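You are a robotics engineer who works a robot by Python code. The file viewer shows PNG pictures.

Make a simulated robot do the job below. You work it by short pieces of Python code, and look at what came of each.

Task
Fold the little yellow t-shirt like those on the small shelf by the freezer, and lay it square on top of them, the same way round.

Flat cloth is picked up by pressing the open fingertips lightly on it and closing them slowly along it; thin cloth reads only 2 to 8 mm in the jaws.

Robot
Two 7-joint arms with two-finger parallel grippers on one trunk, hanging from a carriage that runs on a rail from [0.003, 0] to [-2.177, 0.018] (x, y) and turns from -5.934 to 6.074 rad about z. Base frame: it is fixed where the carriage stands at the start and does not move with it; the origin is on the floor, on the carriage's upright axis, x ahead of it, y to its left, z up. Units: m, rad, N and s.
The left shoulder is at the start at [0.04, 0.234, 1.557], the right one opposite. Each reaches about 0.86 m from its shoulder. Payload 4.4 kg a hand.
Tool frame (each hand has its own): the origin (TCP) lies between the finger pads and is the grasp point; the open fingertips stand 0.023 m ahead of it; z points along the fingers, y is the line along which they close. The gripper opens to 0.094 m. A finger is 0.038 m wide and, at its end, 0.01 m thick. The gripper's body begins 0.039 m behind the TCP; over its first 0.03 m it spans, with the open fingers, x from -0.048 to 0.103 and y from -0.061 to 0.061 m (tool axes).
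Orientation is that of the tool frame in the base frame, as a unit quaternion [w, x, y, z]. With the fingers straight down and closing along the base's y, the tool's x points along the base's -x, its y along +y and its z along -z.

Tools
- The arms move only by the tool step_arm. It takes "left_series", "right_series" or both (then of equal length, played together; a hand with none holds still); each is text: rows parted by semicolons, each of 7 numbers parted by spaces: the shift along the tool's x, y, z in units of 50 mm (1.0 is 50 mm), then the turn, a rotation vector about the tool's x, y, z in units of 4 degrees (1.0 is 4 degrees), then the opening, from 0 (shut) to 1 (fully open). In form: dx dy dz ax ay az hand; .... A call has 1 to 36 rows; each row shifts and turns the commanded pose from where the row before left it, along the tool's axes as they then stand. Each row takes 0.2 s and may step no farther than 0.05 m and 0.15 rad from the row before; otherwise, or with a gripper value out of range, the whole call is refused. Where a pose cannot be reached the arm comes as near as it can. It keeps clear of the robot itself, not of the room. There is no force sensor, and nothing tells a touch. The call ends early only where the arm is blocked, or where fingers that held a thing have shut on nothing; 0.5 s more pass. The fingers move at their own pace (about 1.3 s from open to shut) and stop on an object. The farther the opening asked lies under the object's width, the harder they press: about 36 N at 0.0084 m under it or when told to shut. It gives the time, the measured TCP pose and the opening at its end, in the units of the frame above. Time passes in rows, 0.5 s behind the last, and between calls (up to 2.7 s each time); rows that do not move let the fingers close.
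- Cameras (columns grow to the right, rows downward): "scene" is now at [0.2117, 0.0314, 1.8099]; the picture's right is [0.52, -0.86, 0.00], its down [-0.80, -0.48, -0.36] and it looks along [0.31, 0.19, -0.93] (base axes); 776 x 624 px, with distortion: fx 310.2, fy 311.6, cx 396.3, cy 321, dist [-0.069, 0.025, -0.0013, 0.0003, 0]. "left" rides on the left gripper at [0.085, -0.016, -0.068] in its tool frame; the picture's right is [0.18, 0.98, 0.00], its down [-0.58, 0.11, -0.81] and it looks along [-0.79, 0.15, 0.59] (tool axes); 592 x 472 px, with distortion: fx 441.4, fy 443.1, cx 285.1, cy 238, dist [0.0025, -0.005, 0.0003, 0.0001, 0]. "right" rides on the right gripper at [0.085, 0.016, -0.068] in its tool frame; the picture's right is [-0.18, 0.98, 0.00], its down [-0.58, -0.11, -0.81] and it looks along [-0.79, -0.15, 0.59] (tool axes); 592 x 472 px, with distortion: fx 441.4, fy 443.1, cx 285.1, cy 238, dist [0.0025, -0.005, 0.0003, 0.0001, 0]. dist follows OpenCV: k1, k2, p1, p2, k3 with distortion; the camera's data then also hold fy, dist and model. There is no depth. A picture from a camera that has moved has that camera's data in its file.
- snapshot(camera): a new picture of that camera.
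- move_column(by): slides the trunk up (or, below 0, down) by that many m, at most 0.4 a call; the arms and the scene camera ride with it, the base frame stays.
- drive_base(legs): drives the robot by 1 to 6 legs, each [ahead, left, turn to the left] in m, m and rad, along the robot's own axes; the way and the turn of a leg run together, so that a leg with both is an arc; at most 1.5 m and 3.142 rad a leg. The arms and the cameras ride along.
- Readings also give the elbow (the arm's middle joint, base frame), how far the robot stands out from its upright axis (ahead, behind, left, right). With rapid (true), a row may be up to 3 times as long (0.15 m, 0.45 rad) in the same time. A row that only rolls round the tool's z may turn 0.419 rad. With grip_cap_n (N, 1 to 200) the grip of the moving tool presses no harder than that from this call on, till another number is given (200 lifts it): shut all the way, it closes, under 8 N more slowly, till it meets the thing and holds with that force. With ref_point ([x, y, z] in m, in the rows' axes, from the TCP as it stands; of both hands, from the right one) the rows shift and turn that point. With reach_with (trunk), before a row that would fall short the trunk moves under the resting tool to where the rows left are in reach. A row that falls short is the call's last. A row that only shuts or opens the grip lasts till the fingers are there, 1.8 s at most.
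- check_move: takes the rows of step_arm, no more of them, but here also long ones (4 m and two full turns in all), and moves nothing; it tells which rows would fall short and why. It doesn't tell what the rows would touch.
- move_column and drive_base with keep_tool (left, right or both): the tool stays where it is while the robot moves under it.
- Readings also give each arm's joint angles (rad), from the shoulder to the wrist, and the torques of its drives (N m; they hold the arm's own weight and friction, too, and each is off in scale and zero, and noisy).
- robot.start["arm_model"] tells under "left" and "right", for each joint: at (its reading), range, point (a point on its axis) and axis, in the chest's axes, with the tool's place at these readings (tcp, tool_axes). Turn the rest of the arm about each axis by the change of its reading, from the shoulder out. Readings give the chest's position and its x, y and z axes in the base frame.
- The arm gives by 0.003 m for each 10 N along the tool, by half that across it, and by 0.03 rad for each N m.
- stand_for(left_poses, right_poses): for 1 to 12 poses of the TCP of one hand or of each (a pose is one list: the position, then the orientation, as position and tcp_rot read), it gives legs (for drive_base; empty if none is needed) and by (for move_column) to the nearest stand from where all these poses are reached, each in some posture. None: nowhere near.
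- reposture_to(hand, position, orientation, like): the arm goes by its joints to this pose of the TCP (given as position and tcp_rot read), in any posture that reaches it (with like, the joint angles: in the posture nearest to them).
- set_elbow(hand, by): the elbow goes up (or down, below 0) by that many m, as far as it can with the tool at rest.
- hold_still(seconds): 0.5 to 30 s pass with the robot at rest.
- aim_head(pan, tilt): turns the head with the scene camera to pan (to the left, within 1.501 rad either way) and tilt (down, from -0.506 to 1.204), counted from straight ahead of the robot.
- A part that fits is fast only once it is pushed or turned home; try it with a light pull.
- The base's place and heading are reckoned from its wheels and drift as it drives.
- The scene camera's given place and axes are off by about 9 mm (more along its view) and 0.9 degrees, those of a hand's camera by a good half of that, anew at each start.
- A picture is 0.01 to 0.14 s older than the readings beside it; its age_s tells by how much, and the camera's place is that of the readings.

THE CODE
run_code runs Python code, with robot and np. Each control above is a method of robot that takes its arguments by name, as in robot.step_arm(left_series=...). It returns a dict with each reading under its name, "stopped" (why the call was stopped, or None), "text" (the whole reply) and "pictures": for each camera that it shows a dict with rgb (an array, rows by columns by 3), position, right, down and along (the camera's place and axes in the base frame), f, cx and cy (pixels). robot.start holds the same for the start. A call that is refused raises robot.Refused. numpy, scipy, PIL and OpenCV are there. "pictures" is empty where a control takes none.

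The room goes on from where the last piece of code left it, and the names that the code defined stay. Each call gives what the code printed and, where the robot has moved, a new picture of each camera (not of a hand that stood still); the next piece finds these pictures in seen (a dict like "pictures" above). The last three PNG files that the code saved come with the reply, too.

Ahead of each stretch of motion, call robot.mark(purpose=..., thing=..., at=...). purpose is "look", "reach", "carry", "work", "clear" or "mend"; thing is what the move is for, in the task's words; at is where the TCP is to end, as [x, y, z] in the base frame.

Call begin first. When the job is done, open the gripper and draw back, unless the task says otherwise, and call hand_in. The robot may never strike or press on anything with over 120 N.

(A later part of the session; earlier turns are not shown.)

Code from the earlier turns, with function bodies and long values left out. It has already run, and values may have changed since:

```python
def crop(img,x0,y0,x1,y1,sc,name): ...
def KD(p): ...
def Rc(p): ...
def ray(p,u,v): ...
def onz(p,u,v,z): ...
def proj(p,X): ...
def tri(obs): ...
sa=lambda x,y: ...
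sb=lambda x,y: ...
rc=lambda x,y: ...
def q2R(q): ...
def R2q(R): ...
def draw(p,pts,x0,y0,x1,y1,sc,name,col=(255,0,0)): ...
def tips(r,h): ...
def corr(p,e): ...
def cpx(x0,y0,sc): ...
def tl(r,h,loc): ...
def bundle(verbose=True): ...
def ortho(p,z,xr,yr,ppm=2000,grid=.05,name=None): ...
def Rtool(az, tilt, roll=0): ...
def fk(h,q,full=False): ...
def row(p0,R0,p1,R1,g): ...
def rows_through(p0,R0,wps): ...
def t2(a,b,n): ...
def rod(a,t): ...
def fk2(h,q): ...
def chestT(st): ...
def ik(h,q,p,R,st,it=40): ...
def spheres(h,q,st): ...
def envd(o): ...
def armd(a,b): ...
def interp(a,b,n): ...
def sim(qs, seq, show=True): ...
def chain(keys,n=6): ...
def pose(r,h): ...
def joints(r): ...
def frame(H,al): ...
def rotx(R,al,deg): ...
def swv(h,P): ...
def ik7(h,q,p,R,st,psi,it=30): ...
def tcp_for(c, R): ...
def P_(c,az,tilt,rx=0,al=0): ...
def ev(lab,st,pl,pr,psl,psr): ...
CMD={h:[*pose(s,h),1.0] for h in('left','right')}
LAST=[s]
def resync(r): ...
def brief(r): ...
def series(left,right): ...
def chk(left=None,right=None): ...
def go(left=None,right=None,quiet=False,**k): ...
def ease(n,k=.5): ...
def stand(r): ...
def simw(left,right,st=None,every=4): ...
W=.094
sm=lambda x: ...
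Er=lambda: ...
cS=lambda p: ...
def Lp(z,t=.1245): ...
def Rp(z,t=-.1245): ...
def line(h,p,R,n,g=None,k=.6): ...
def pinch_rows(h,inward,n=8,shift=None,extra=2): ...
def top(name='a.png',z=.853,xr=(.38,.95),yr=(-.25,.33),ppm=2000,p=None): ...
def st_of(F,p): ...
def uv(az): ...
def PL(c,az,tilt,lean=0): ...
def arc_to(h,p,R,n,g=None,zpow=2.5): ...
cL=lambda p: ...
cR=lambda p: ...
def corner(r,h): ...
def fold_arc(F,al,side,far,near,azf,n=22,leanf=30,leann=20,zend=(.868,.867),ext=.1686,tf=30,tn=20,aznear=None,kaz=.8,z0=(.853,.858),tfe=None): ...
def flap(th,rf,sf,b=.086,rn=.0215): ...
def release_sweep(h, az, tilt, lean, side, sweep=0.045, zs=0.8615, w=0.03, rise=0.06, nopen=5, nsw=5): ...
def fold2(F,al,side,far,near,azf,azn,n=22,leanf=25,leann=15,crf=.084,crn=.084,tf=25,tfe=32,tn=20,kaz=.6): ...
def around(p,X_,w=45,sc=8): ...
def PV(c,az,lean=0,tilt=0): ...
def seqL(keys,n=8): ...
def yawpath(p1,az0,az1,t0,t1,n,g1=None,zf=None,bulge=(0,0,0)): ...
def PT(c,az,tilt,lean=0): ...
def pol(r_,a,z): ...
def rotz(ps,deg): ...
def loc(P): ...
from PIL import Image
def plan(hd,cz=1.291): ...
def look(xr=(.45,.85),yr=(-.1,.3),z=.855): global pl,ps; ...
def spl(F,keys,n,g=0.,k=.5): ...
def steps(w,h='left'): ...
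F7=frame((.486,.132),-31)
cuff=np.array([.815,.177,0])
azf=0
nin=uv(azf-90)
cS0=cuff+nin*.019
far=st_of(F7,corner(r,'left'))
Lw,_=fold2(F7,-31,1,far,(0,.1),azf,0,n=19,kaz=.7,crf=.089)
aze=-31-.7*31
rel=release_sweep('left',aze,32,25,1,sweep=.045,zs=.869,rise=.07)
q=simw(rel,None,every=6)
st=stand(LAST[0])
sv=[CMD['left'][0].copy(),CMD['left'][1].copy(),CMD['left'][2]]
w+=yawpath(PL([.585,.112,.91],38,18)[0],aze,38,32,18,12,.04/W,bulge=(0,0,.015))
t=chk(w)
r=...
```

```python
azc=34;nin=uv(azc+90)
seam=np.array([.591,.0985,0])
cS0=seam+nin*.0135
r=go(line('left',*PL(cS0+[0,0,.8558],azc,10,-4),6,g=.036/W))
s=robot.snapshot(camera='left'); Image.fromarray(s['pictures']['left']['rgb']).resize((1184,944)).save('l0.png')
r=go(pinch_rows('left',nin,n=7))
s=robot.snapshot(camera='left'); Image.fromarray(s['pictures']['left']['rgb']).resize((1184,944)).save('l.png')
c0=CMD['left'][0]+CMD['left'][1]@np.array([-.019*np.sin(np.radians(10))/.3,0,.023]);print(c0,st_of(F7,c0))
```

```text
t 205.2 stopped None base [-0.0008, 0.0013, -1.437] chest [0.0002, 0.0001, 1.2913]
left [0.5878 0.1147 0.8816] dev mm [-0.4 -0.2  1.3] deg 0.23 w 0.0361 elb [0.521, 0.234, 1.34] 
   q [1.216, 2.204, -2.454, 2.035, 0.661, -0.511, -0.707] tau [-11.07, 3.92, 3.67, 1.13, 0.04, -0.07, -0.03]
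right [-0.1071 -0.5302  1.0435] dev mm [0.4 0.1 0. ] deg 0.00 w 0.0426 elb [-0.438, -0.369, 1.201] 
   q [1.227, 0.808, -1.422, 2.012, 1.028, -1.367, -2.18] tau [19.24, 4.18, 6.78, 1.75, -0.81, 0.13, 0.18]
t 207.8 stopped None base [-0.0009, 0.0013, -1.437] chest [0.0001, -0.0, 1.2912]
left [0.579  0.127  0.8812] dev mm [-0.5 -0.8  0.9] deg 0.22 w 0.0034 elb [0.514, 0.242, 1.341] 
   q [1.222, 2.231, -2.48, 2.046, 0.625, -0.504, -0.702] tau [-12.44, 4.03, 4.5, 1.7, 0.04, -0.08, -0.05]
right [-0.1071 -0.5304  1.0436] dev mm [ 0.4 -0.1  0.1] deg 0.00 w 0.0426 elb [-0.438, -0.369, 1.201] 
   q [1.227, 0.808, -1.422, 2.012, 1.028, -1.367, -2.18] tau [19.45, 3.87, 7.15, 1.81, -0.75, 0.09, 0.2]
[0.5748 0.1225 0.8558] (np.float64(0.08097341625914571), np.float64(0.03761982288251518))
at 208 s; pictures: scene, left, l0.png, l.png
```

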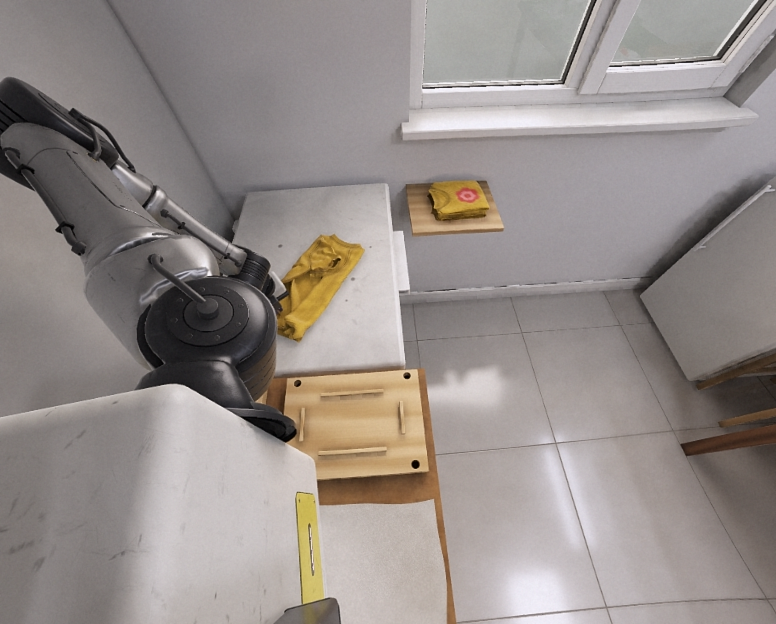

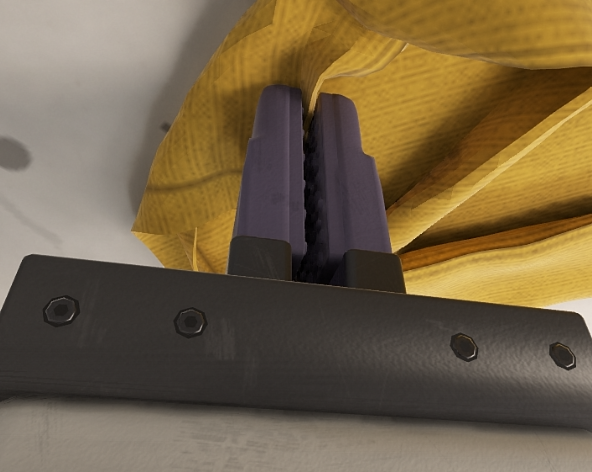

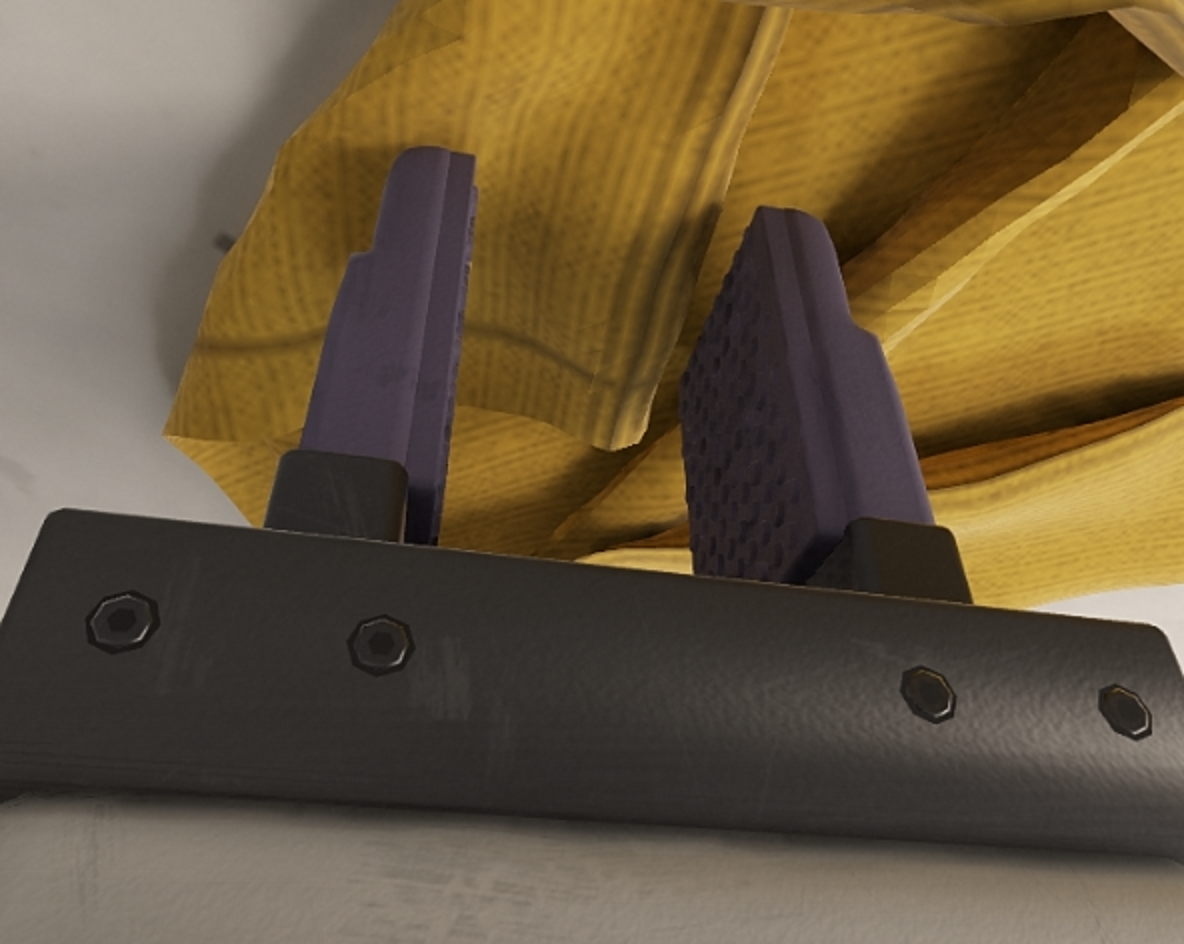

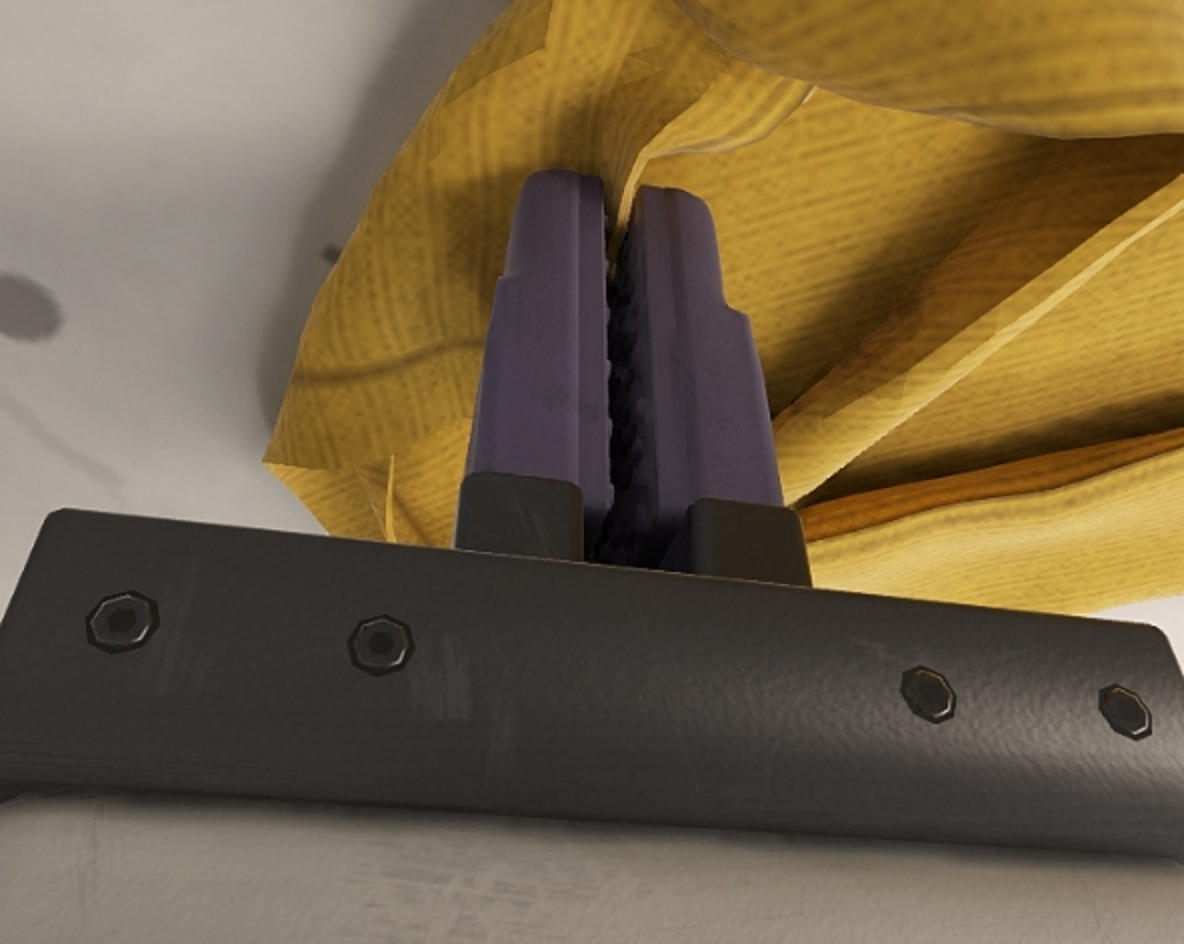

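```python
keys=[(.081,.0376,.856,34,10,-4),(.072,.055,.885,12,10,-10),(.056,.09,.892,-14,10,-18),(.047,.118,.878,-30,10,-22)]
w=spl(F7,keys,12)
print(steps(w));simw(w,None,every=4);t=chk(w)
if 'every row' in t:
    robot.mark(purpose='mend',thing='left hem corner of the yellow t-shirt',at=[float(x) for x in w[-1][0]])
    r=go(left=w);look((.44,.70),(.02,.30))
```

```text
(np.float64(0.0114), 0.131)
0       err 0.000 0.000 arms 0.345 L lid 0.065 R table 0.261 elb [0.51 0.25 1.35] [-0.44 -0.37  1.2 ] [ 1.2  2.3 -2.5  2.   0.6 -0.5 -0.7] [ 1.2  0.8 -1.4  2.   1.  -1.4 -2.2]
4       err 0.000 0.000 arms 0.345 L lid 0.085 R table 0.261 elb [0.49 0.26 1.38] [-0.44 -0.37  1.2 ] [ 1.1  2.3 -2.5  2.   0.4 -0.2 -1. ] [ 1.2  0.8 -1.4  2.   1.  -1.4 -2.2]
8       err 0.000 0.000 arms 0.345 L lid 0.081 R table 0.261 elb [0.48 0.27 1.37] [-0.44 -0.37  1.2 ] [ 1.1  2.4 -2.5  1.8  0.1  0.3 -1.2] [ 1.2  0.8 -1.4  2.   1.  -1.4 -2.2]
11      err 0.000 0.000 arms 0.345 L lid 0.066 R table 0.261 elb [0.45 0.3  1.34] [-0.44 -0.37  1.2 ] [ 1.3  2.4 -2.5  1.6 -0.3  0.5 -1. ] [ 1.2  0.8 -1.4  2.   1.  -1.4 -2.2]
worst [0.0001 0.    ] [0.3447 0.0652 0.2611]
check: every row is in reach
t 210.7 stopped None base [-0.0009, 0.0013, -1.437] chest [-0.0, 0.0, 1.2924]
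left [0.5972 0.2137 0.901 ] dev mm [-0.4  0.2  0.2] deg 0.12 w 0.0031 elb [0.46, 0.291, 1.343] 
   q [1.285, 2.416, -2.562, 1.639, -0.244, 0.518, -1.066] tau [-18.54, 4.05, 5.35, -1.62, 0.06, 0.25, -0.09]
right [-0.1074 -0.5304  1.0436] dev mm [ 0.1 -0.1  0.1] deg 0.00 w 0.0426 elb [-0.438, -0.369, 1.201] 
   q [1.225, 0.808, -1.422, 2.012, 1.026, -1.365, -2.18] tau [18.97, 4.03, 6.64, 1.43, -0.86, 0.12, 0.18]
at 211 s; pictures: scene, left, l.png, t.png, o.png
```

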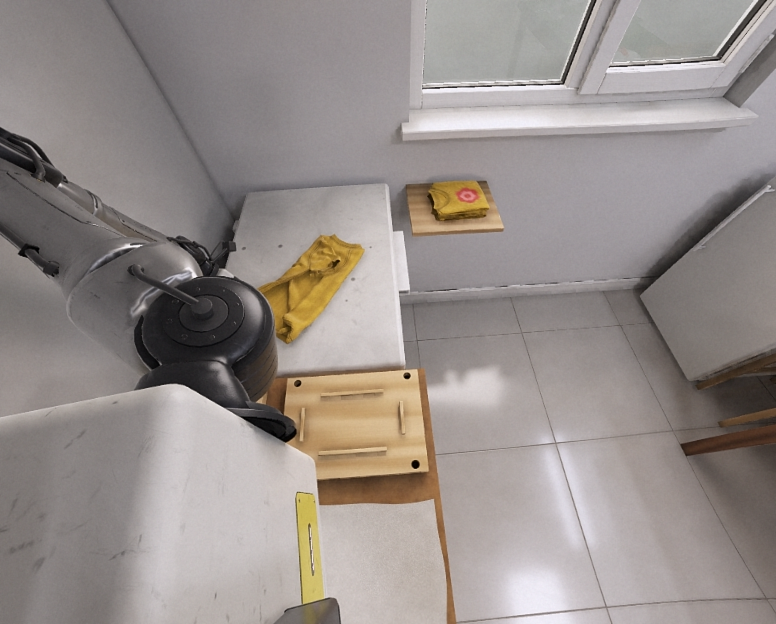

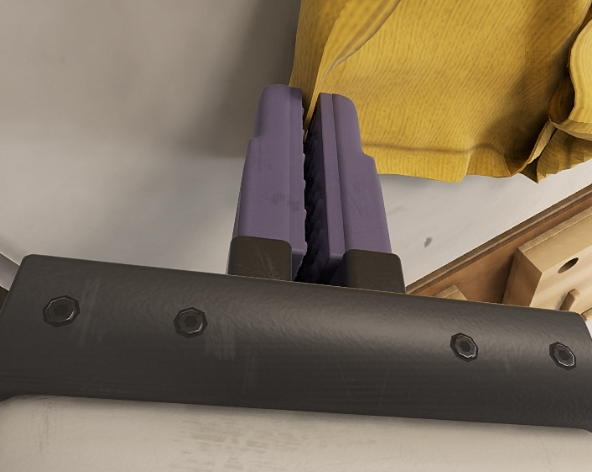

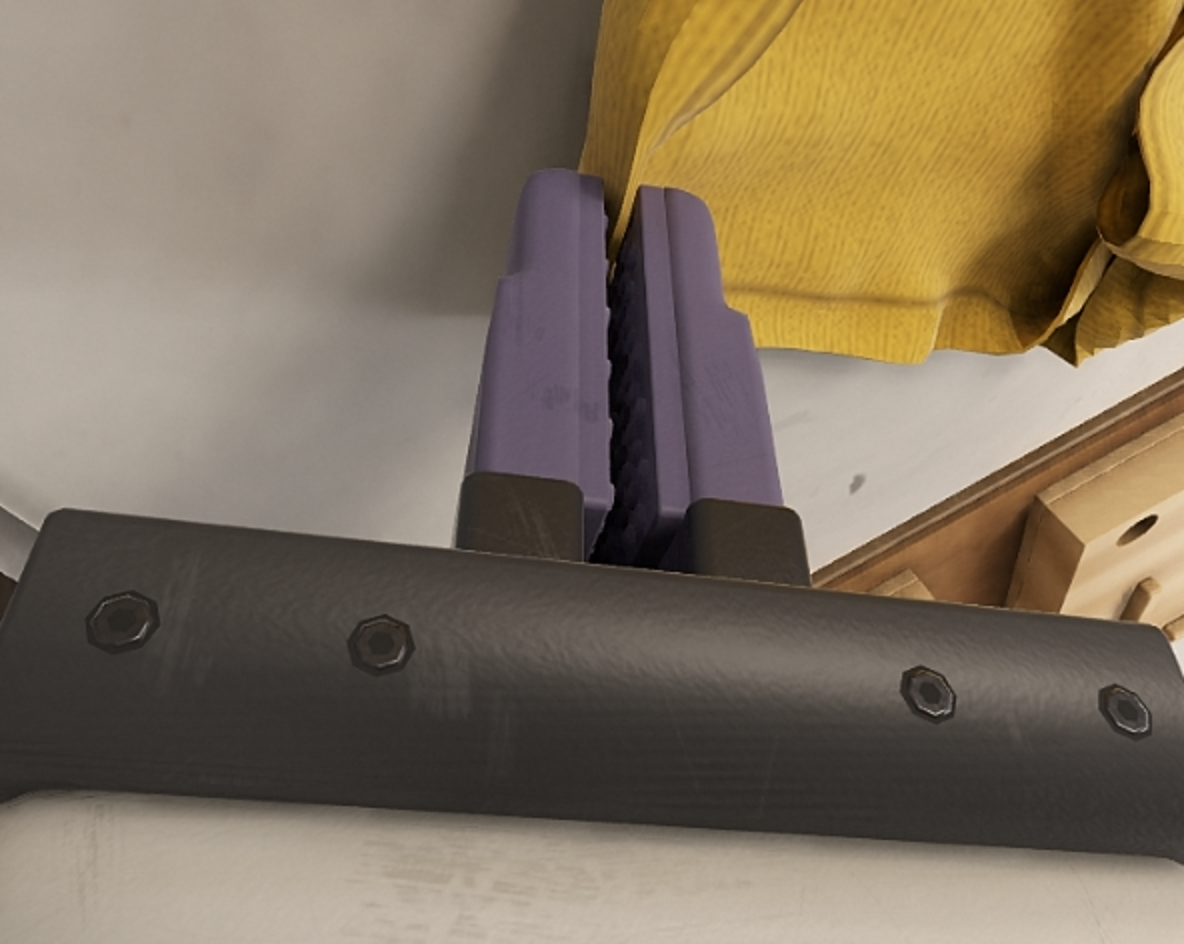

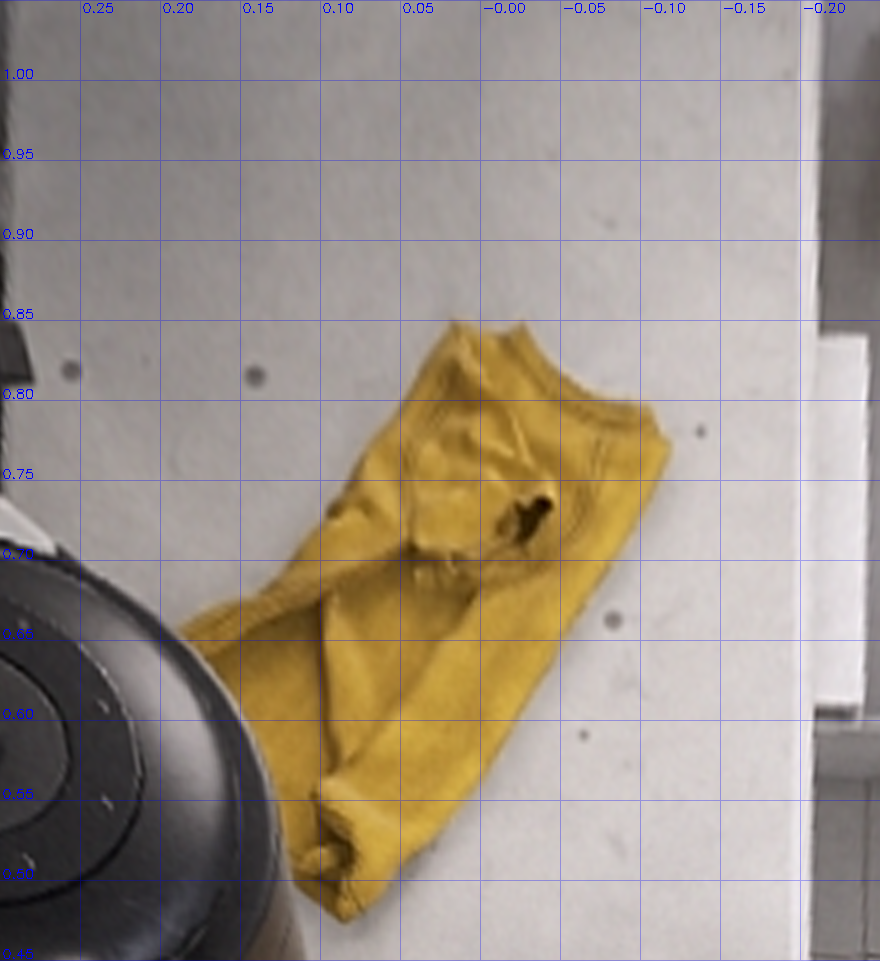

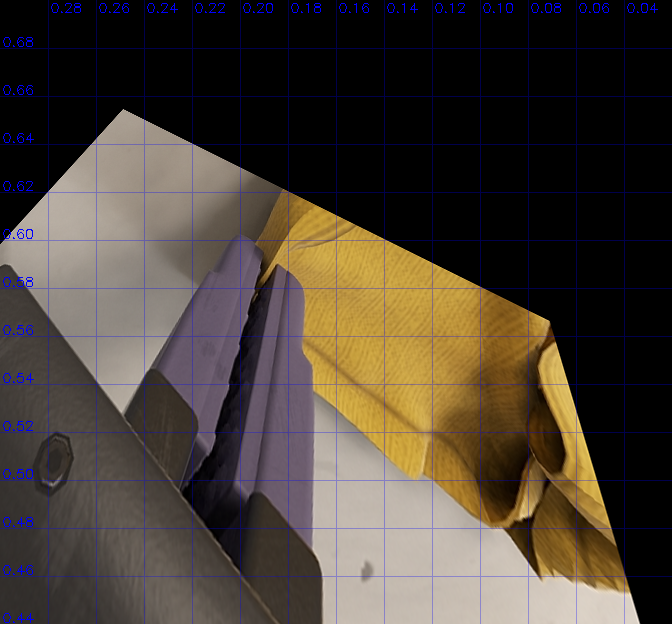

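```python
keys=[(.047,.118,.878,-30,10,-22),(.030,.116,.880,-34,10,-18),(.024,.100,.892,-35,10,-8),(.022,.072,.890,-34,10,6),(.022,.047,.869,-33,10,15)]
w=spl(F7,keys,11)
print(steps(w));simw(w,None,every=3);t=chk(w)
if 'every row' in t:
    robot.mark(purpose='mend',thing='left hem corner of the yellow t-shirt (fold in again)',at=[float(x) for x in w[-1][0]])
    r=go(left=w);look((.42,.66),(.0,.28))
```

```text
(np.float64(0.0132), 0.096)
0       err 0.000 0.000 arms 0.345 L lid 0.067 R table 0.262 elb [0.45 0.3  1.34] [-0.44 -0.37  1.2 ] [ 1.3  2.5 -2.5  1.7 -0.4  0.5 -1. ] [ 1.2  0.8 -1.4  2.   1.  -1.4 -2.2]
3       err 0.000 0.000 arms 0.345 L lid 0.088 R table 0.262 elb [0.46 0.28 1.38] [-0.44 -0.37  1.2 ] [ 1.1  2.4 -2.5  1.9 -0.4  0.2 -1. ] [ 1.2  0.8 -1.4  2.   1.  -1.4 -2.2]
6       err 0.000 0.000 arms 0.345 L lid 0.094 R table 0.262 elb [0.53 0.2  1.4 ] [-0.44 -0.37  1.2 ] [ 0.9  2.2 -2.5  2.1 -0.4 -0.3 -0.9] [ 1.2  0.8 -1.4  2.   1.  -1.4 -2.2]
9       err 0.000 0.000 arms 0.345 L lid 0.071 R table 0.262 elb [0.57 0.15 1.37] [-0.44 -0.37  1.2 ] [ 0.8  2.  -2.5  2.2 -0.2 -0.6 -0.9] [ 1.2  0.8 -1.4  2.   1.  -1.4 -2.2]
10      err 0.000 0.000 arms 0.345 L lid 0.064 R table 0.262 elb [0.58 0.14 1.36] [-0.44 -0.37  1.2 ] [ 0.8  2.  -2.5  2.2 -0.2 -0.7 -0.9] [ 1.2  0.8 -1.4  2.   1.  -1.4 -2.2]
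worst [0.0001 0.    ] [0.3447 0.0637 0.2617]
check: every row is in reach
t 213.6 stopped None base [-0.0009, 0.0013, -1.437] chest [-0.0001, 0.0, 1.2922]
left [0.5303 0.152  0.8935] dev mm [-1.   0.1  0.8] deg 0.23 w 0.0031 elb [0.569, 0.155, 1.363] 
   q [0.834, 1.983, -2.51, 2.203, -0.119, -0.675, -0.949] tau [-8.64, 8.74, -0.79, 1.85, 0.08, -0.28, -0.09]
right [-0.1073 -0.5304  1.0439] dev mm [ 0.2 -0.1  0.4] deg 0.00 w 0.0426 elb [-0.437, -0.369, 1.202] 
   q [1.225, 0.808, -1.422, 2.012, 1.026, -1.365, -2.18] tau [18.94, 4.05, 6.48, 1.74, -0.84, 0.18, 0.15]
at 214 s; pictures: scene, left, l.png, t.png, o.png
```

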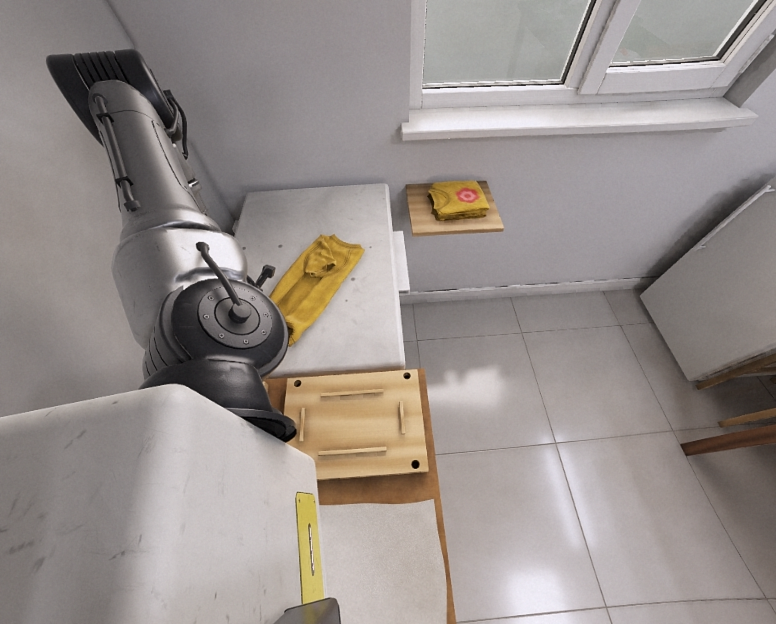

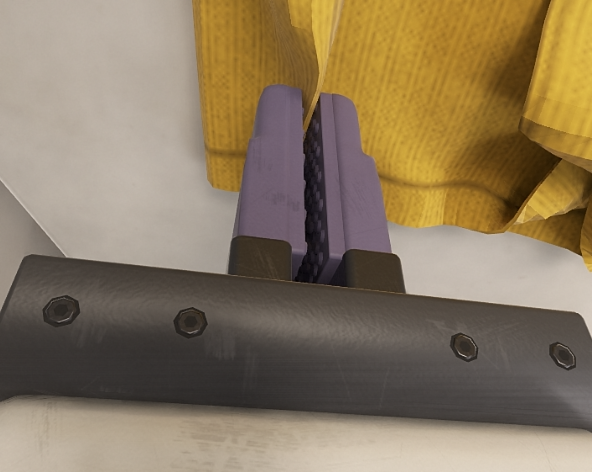

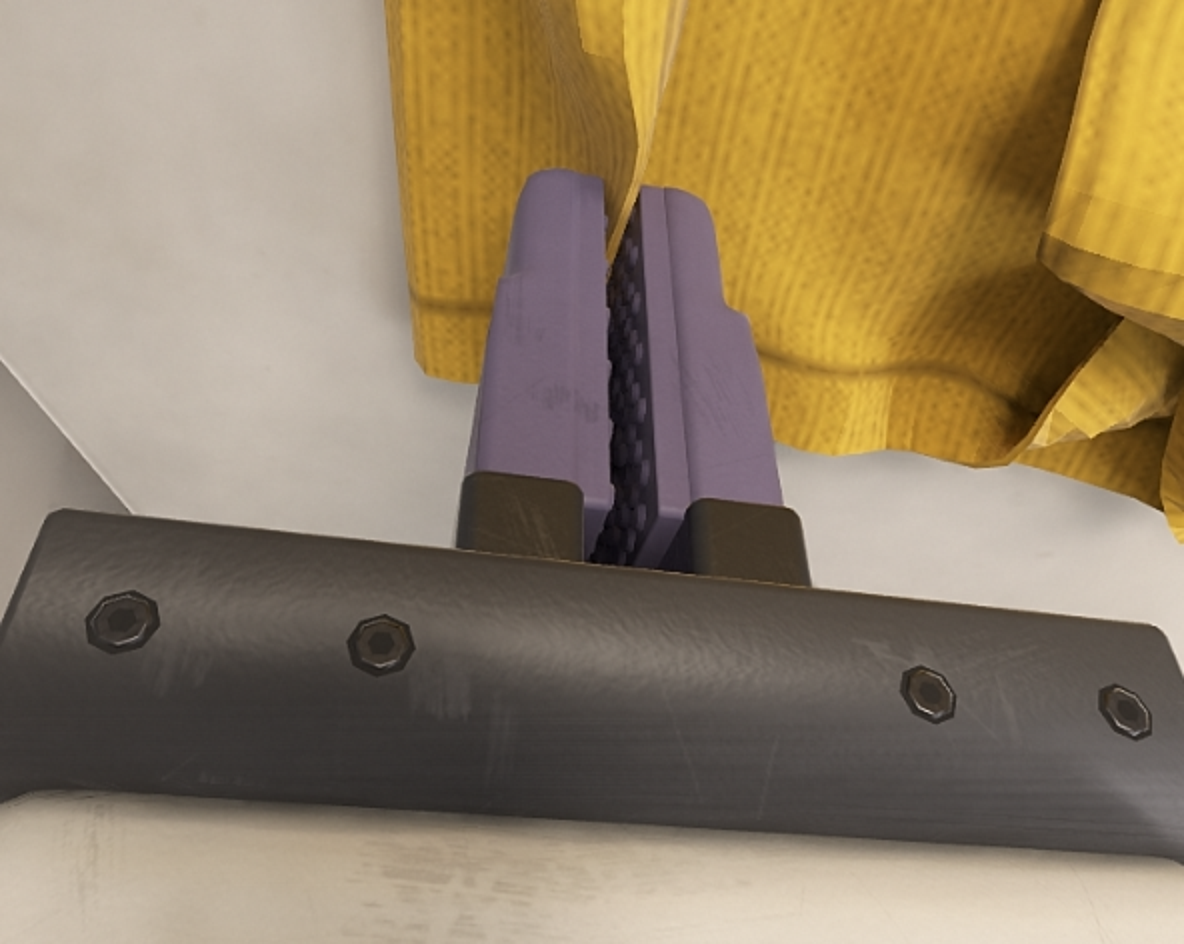

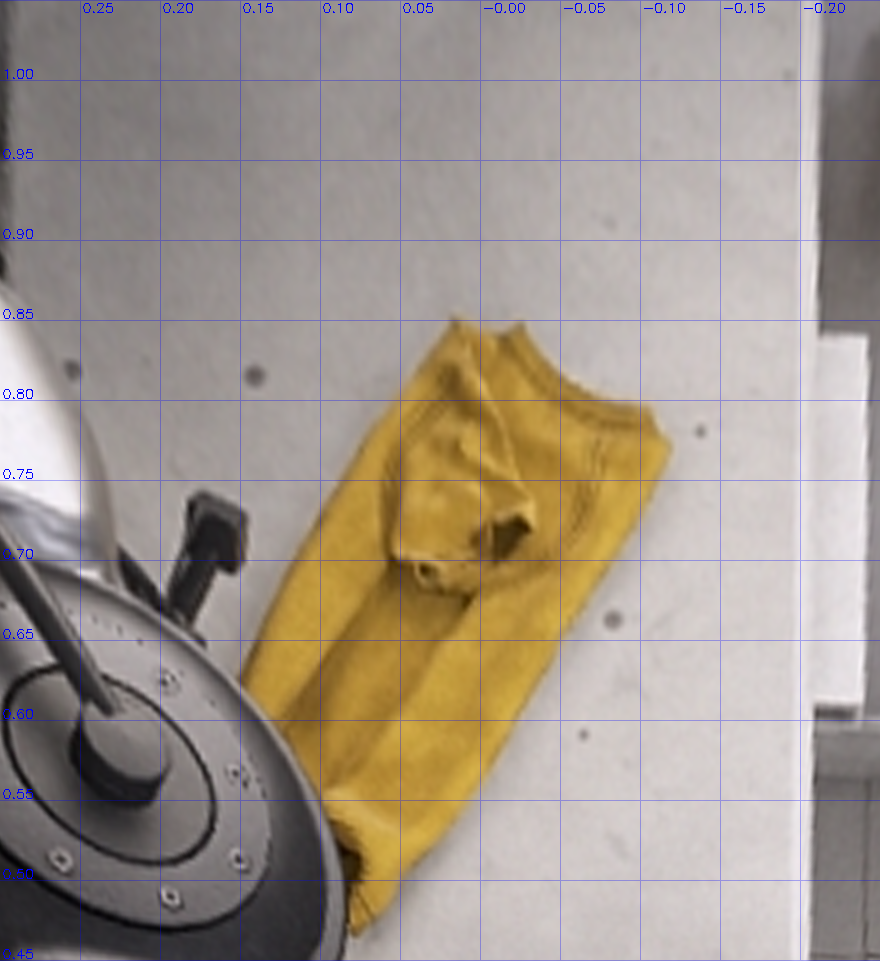

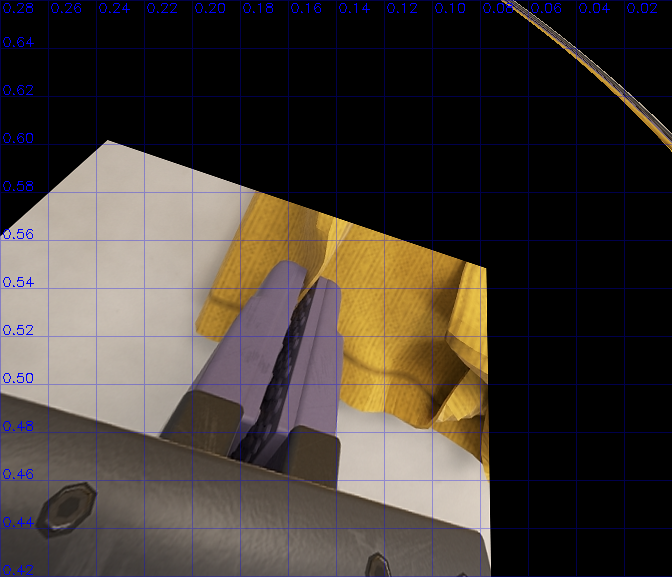

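```python
sv=[CMD['left'][0].copy(),CMD['left'][1].copy(),CMD['left'][2]]
w=release_sweep('left',-33,10,15,1,sweep=.022,zs=.867,nopen=4,nsw=3,rise=.055)
w=[(p_,R_,min(g_,.03/W)) for p_,R_,g_ in w]
c_=w[-1][0]+w[-1][1]@np.array([-.011,0,.023]);s0,t0=st_of(F7,c_)
keys=[(s0,t0,c_[2],-33,10,0),(.15,.03,.935,-42,6,8),(.29,.055,.915,-53,2,20),(.324,.050,.880,-56,0,25)]
w2=spl(F7,keys,12)
w2=[(p_,R_,.03/W*max(0,1-(i+1)/5)) for i,(p_,R_,g_) in enumerate(w2)]
keys=[(.324,.050,.880,-56,0,25),(.318,.032,.868,-56,0,25),(.30,-.008,.8665,-56,0,25),(.278,-.056,.8665,-56,0,25),(.27,-.07,.885,-52,0,20)]
w3=spl(F7,keys,11,k=.3)
w=w+w2+w3;print(len(w),steps(w));simw(w,None,every=6);t=chk(w)
if 'every row' in t:
    robot.mark(purpose='mend',thing='left sleeve of the yellow t-shirt (stroke flat)',at=[float(x) for x in w[-1][0]])
    r=go(left=w);look((.62,.88),(-.14,.14))
```

```text
33 (np.float64(0.0356), 0.068)
0       err 0.000 0.000 arms 0.345 L lid 0.067 R table 0.262 elb [0.56 0.17 1.37] [-0.44 -0.37  1.2 ] [ 0.9  2.  -2.5  2.2 -0.2 -0.6 -0.9] [ 1.2  0.8 -1.4  2.   1.  -1.4 -2.2]
6       err 0.000 0.000 arms 0.345 L lid 0.074 R table 0.262 elb [0.57 0.15 1.37] [-0.44 -0.37  1.2 ] [ 0.8  2.  -2.5  2.2 -0.5 -0.5 -0.6] [ 1.2  0.8 -1.4  2.   1.  -1.4 -2.2]
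12      err 0.000 0.000 arms 0.345 L lid 0.136 R table 0.262 elb [0.56 0.11 1.44] [-0.44 -0.37  1.2 ] [ 0.4  2.1 -2.   2.2 -0.3 -0.3 -0.7] [ 1.2  0.8 -1.4  2.   1.  -1.4 -2.2]
18      err 0.000 0.000 arms 0.345 L lid 0.109 R table 0.262 elb [ 0.6  -0.05  1.4 ] [-0.44 -0.37  1.2 ] [-0.6  2.  -1.1  1.7 -0.  -0.  -0.8] [ 1.2  0.8 -1.4  2.   1.  -1.4 -2.2]
24      err 0.000 0.000 arms 0.345 L lid 0.051 R table 0.262 elb [ 0.59 -0.12  1.34] [-0.44 -0.37  1.2 ] [-1.1  2.1 -0.7  1.6  0.5 -0.1 -1.2] [ 1.2  0.8 -1.4  2.   1.  -1.4 -2.2]
30      err 0.000 0.000 arms 0.345 L lid 0.051 R table 0.262 elb [ 0.58 -0.16  1.35] [-0.44 -0.37  1.2 ] [-1.1  2.2 -0.6  1.8  0.6 -0.3 -1.1] [ 1.2  0.8 -1.4  2.   1.  -1.4 -2.2]
32      err 0.000 0.000 arms 0.345 L lid 0.074 R table 0.262 elb [ 0.57 -0.15  1.38] [-0.44 -0.37  1.2 ] [-1.   2.2 -0.7  1.9  0.6 -0.2 -1.1] [ 1.2  0.8 -1.4  2.   1.  -1.4 -2.2]
worst [0.0002 0.    ] [0.3447 0.0499 0.2615]
check: every row is in reach
t 220.6 stopped None base [-0.0008, 0.0013, -1.437] chest [0.0001, 0.0, 1.2921]
left [ 0.6743 -0.0722  0.9075] dev mm [-0.9 -0.3  0.9] deg 0.34 w 0.0 elb [0.57, -0.161, 1.376] 
   q [-1.051, 2.225, -0.661, 1.871, 0.49, -0.173, -0.998] tau [11.9, 6.92, -3.74, -1.71, -0.02, -0.23, -0.06]
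right [-0.1072 -0.5303  1.0435] dev mm [0.3 0.  0. ] deg 0.00 w 0.0426 elb [-0.438, -0.369, 1.201] 
   q [1.225, 0.808, -1.422, 2.012, 1.026, -1.365, -2.18] tau [19.68, 4.56, 7.04, 1.5, -0.76, 0.04, 0.2]
at 221 s; pictures: scene, left, l.png, t.png, o.png
```

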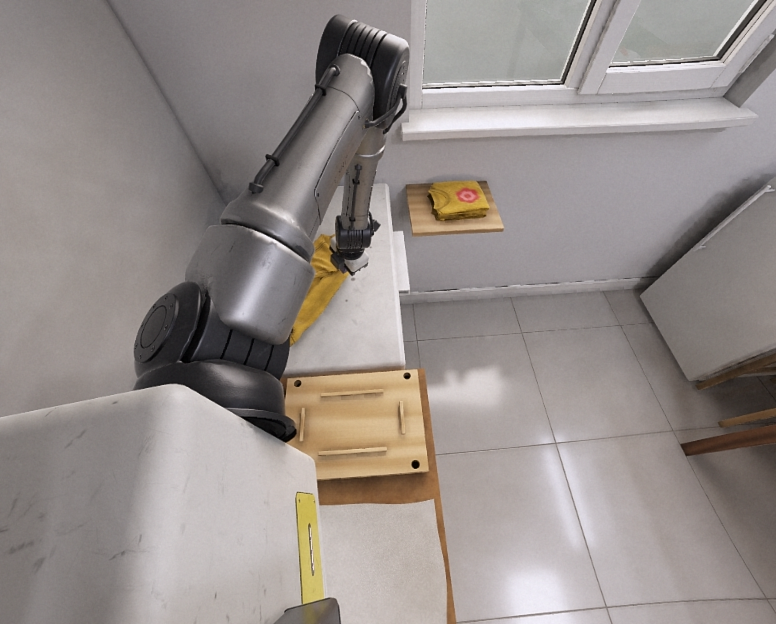

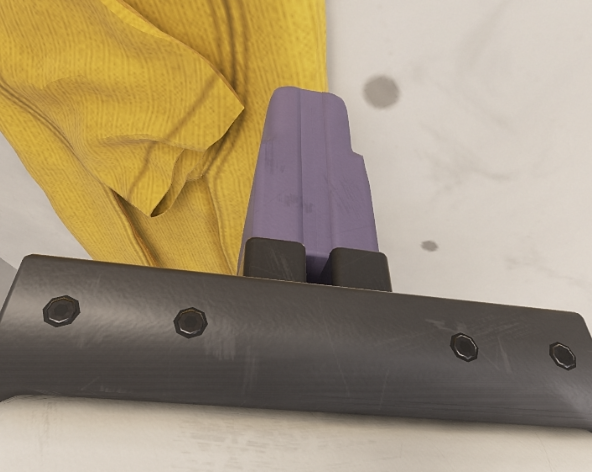

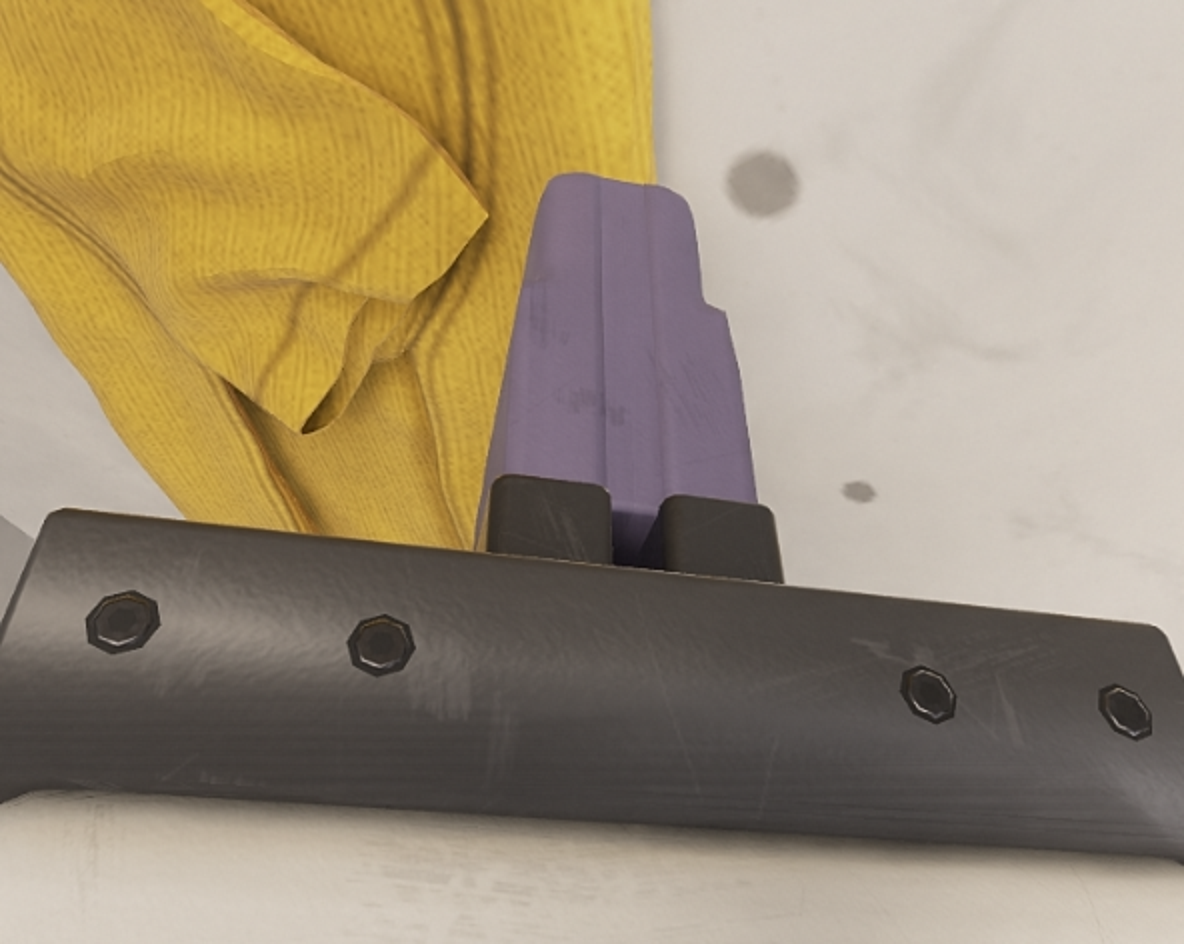

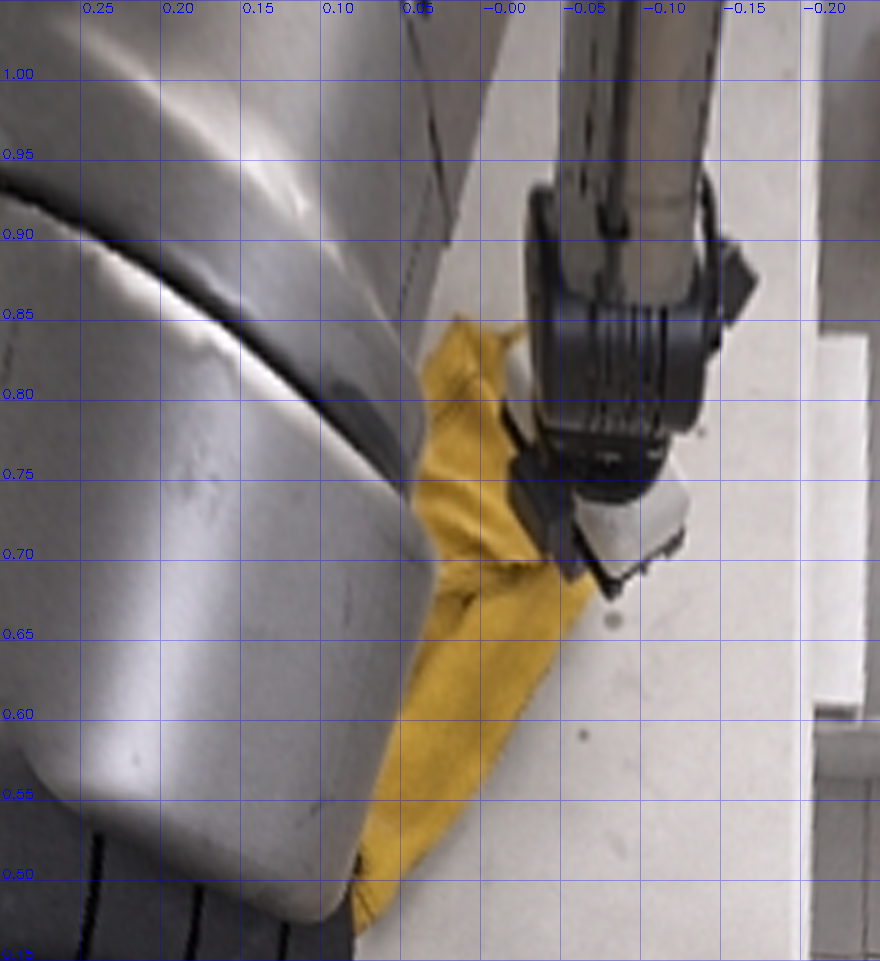

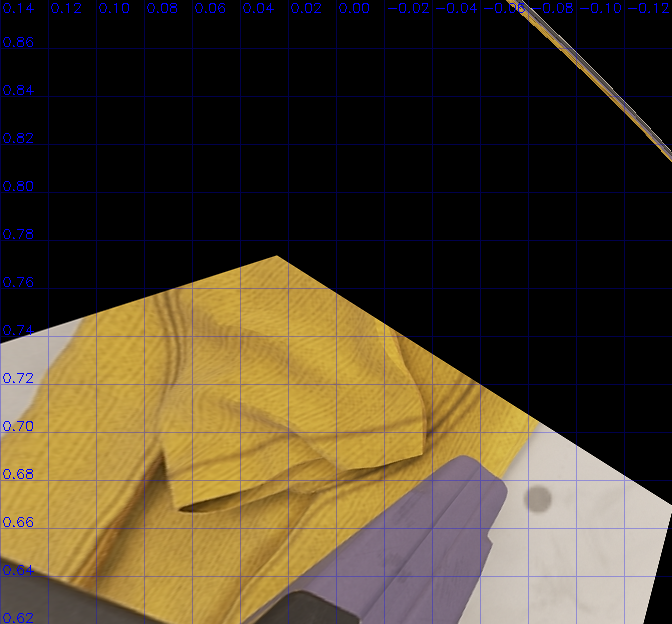

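```python
keys=[(.27,-.07,.885,-52,0,20),(.20,-.05,.935,-22,2,12),(.09,-.01,.945,25,6,4),(.03,.012,.925,59,10,0)]
w=spl(F7,keys,17,k=.25)
w=[(p_,R_,.055/W*min(1,(i+1)/10)) for i,(p_,R_,g_) in enumerate(w)]
print(len(w),steps(w));simw(w,None,every=6);t=chk(w)
if 'every row' in t:
    robot.mark(purpose='reach',thing='hem of the yellow t-shirt',at=[float(x) for x in w[-1][0]])
    r=go(left=w);look((.42,.66),(-.04,.24))
```

```text
17 (np.float64(0.0194), 0.132)
0       err 0.000 0.000 arms 0.345 L lid 0.086 R table 0.261 elb [ 0.57 -0.15  1.39] [-0.44 -0.37  1.2 ] [-1.   2.2 -0.7  1.9  0.5 -0.2 -1. ] [ 1.2  0.8 -1.4  2.   1.  -1.4 -2.2]
6       err 0.000 0.000 arms 0.345 L lid 0.137 R table 0.261 elb [ 0.58 -0.05  1.45] [-0.44 -0.37  1.2 ] [-0.5  2.1 -1.1  2.1  0.6 -0.1 -0.8] [ 1.2  0.8 -1.4  2.   1.  -1.4 -2.2]
12      err 0.000 0.000 arms 0.345 L lid 0.148 R table 0.261 elb [0.56 0.11 1.45] [-0.44 -0.37  1.2 ] [ 0.4  2.1 -1.9  2.3  0.6 -0.3 -0.3] [ 1.2  0.8 -1.4  2.   1.  -1.4 -2.2]
16      err 0.000 0.000 arms 0.345 L pegs 0.101 R table 0.261 elb [0.53 0.18 1.43] [-0.44 -0.37  1.2 ] [ 0.7  2.2 -2.2  2.3  0.5 -0.5  0. ] [ 1.2  0.8 -1.4  2.   1.  -1.4 -2.2]
worst [0. 0.] [0.3447 0.0857 0.2614]
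check: every row is in reach
t 224.6 stopped None base [-0.0009, 0.0013, -1.437] chest [0.0, -0.0001, 1.2916]
left [0.5203 0.1322 0.9508] dev mm [-1.1 -0.5  1.2] deg 0.17 w 0.0552 elb [0.535, 0.176, 1.429] 
   q [0.703, 2.187, -2.217, 2.306, 0.518, -0.483, 0.038] tau [-9.53, 8.94, 1.43, 1.41, 0.08, -0.14, -0.05]
right [-0.1073 -0.5305  1.0436] dev mm [ 0.2 -0.2  0.1] deg 0.00 w 0.0426 elb [-0.438, -0.369, 1.201] 
   q [1.227, 0.808, -1.422, 2.012, 1.028, -1.365, -2.18] tau [19.69, 3.85, 6.86, 1.7, -0.83, 0.11, 0.21]
at 225 s; pictures: scene, left, l.png, t.png, o.png
```

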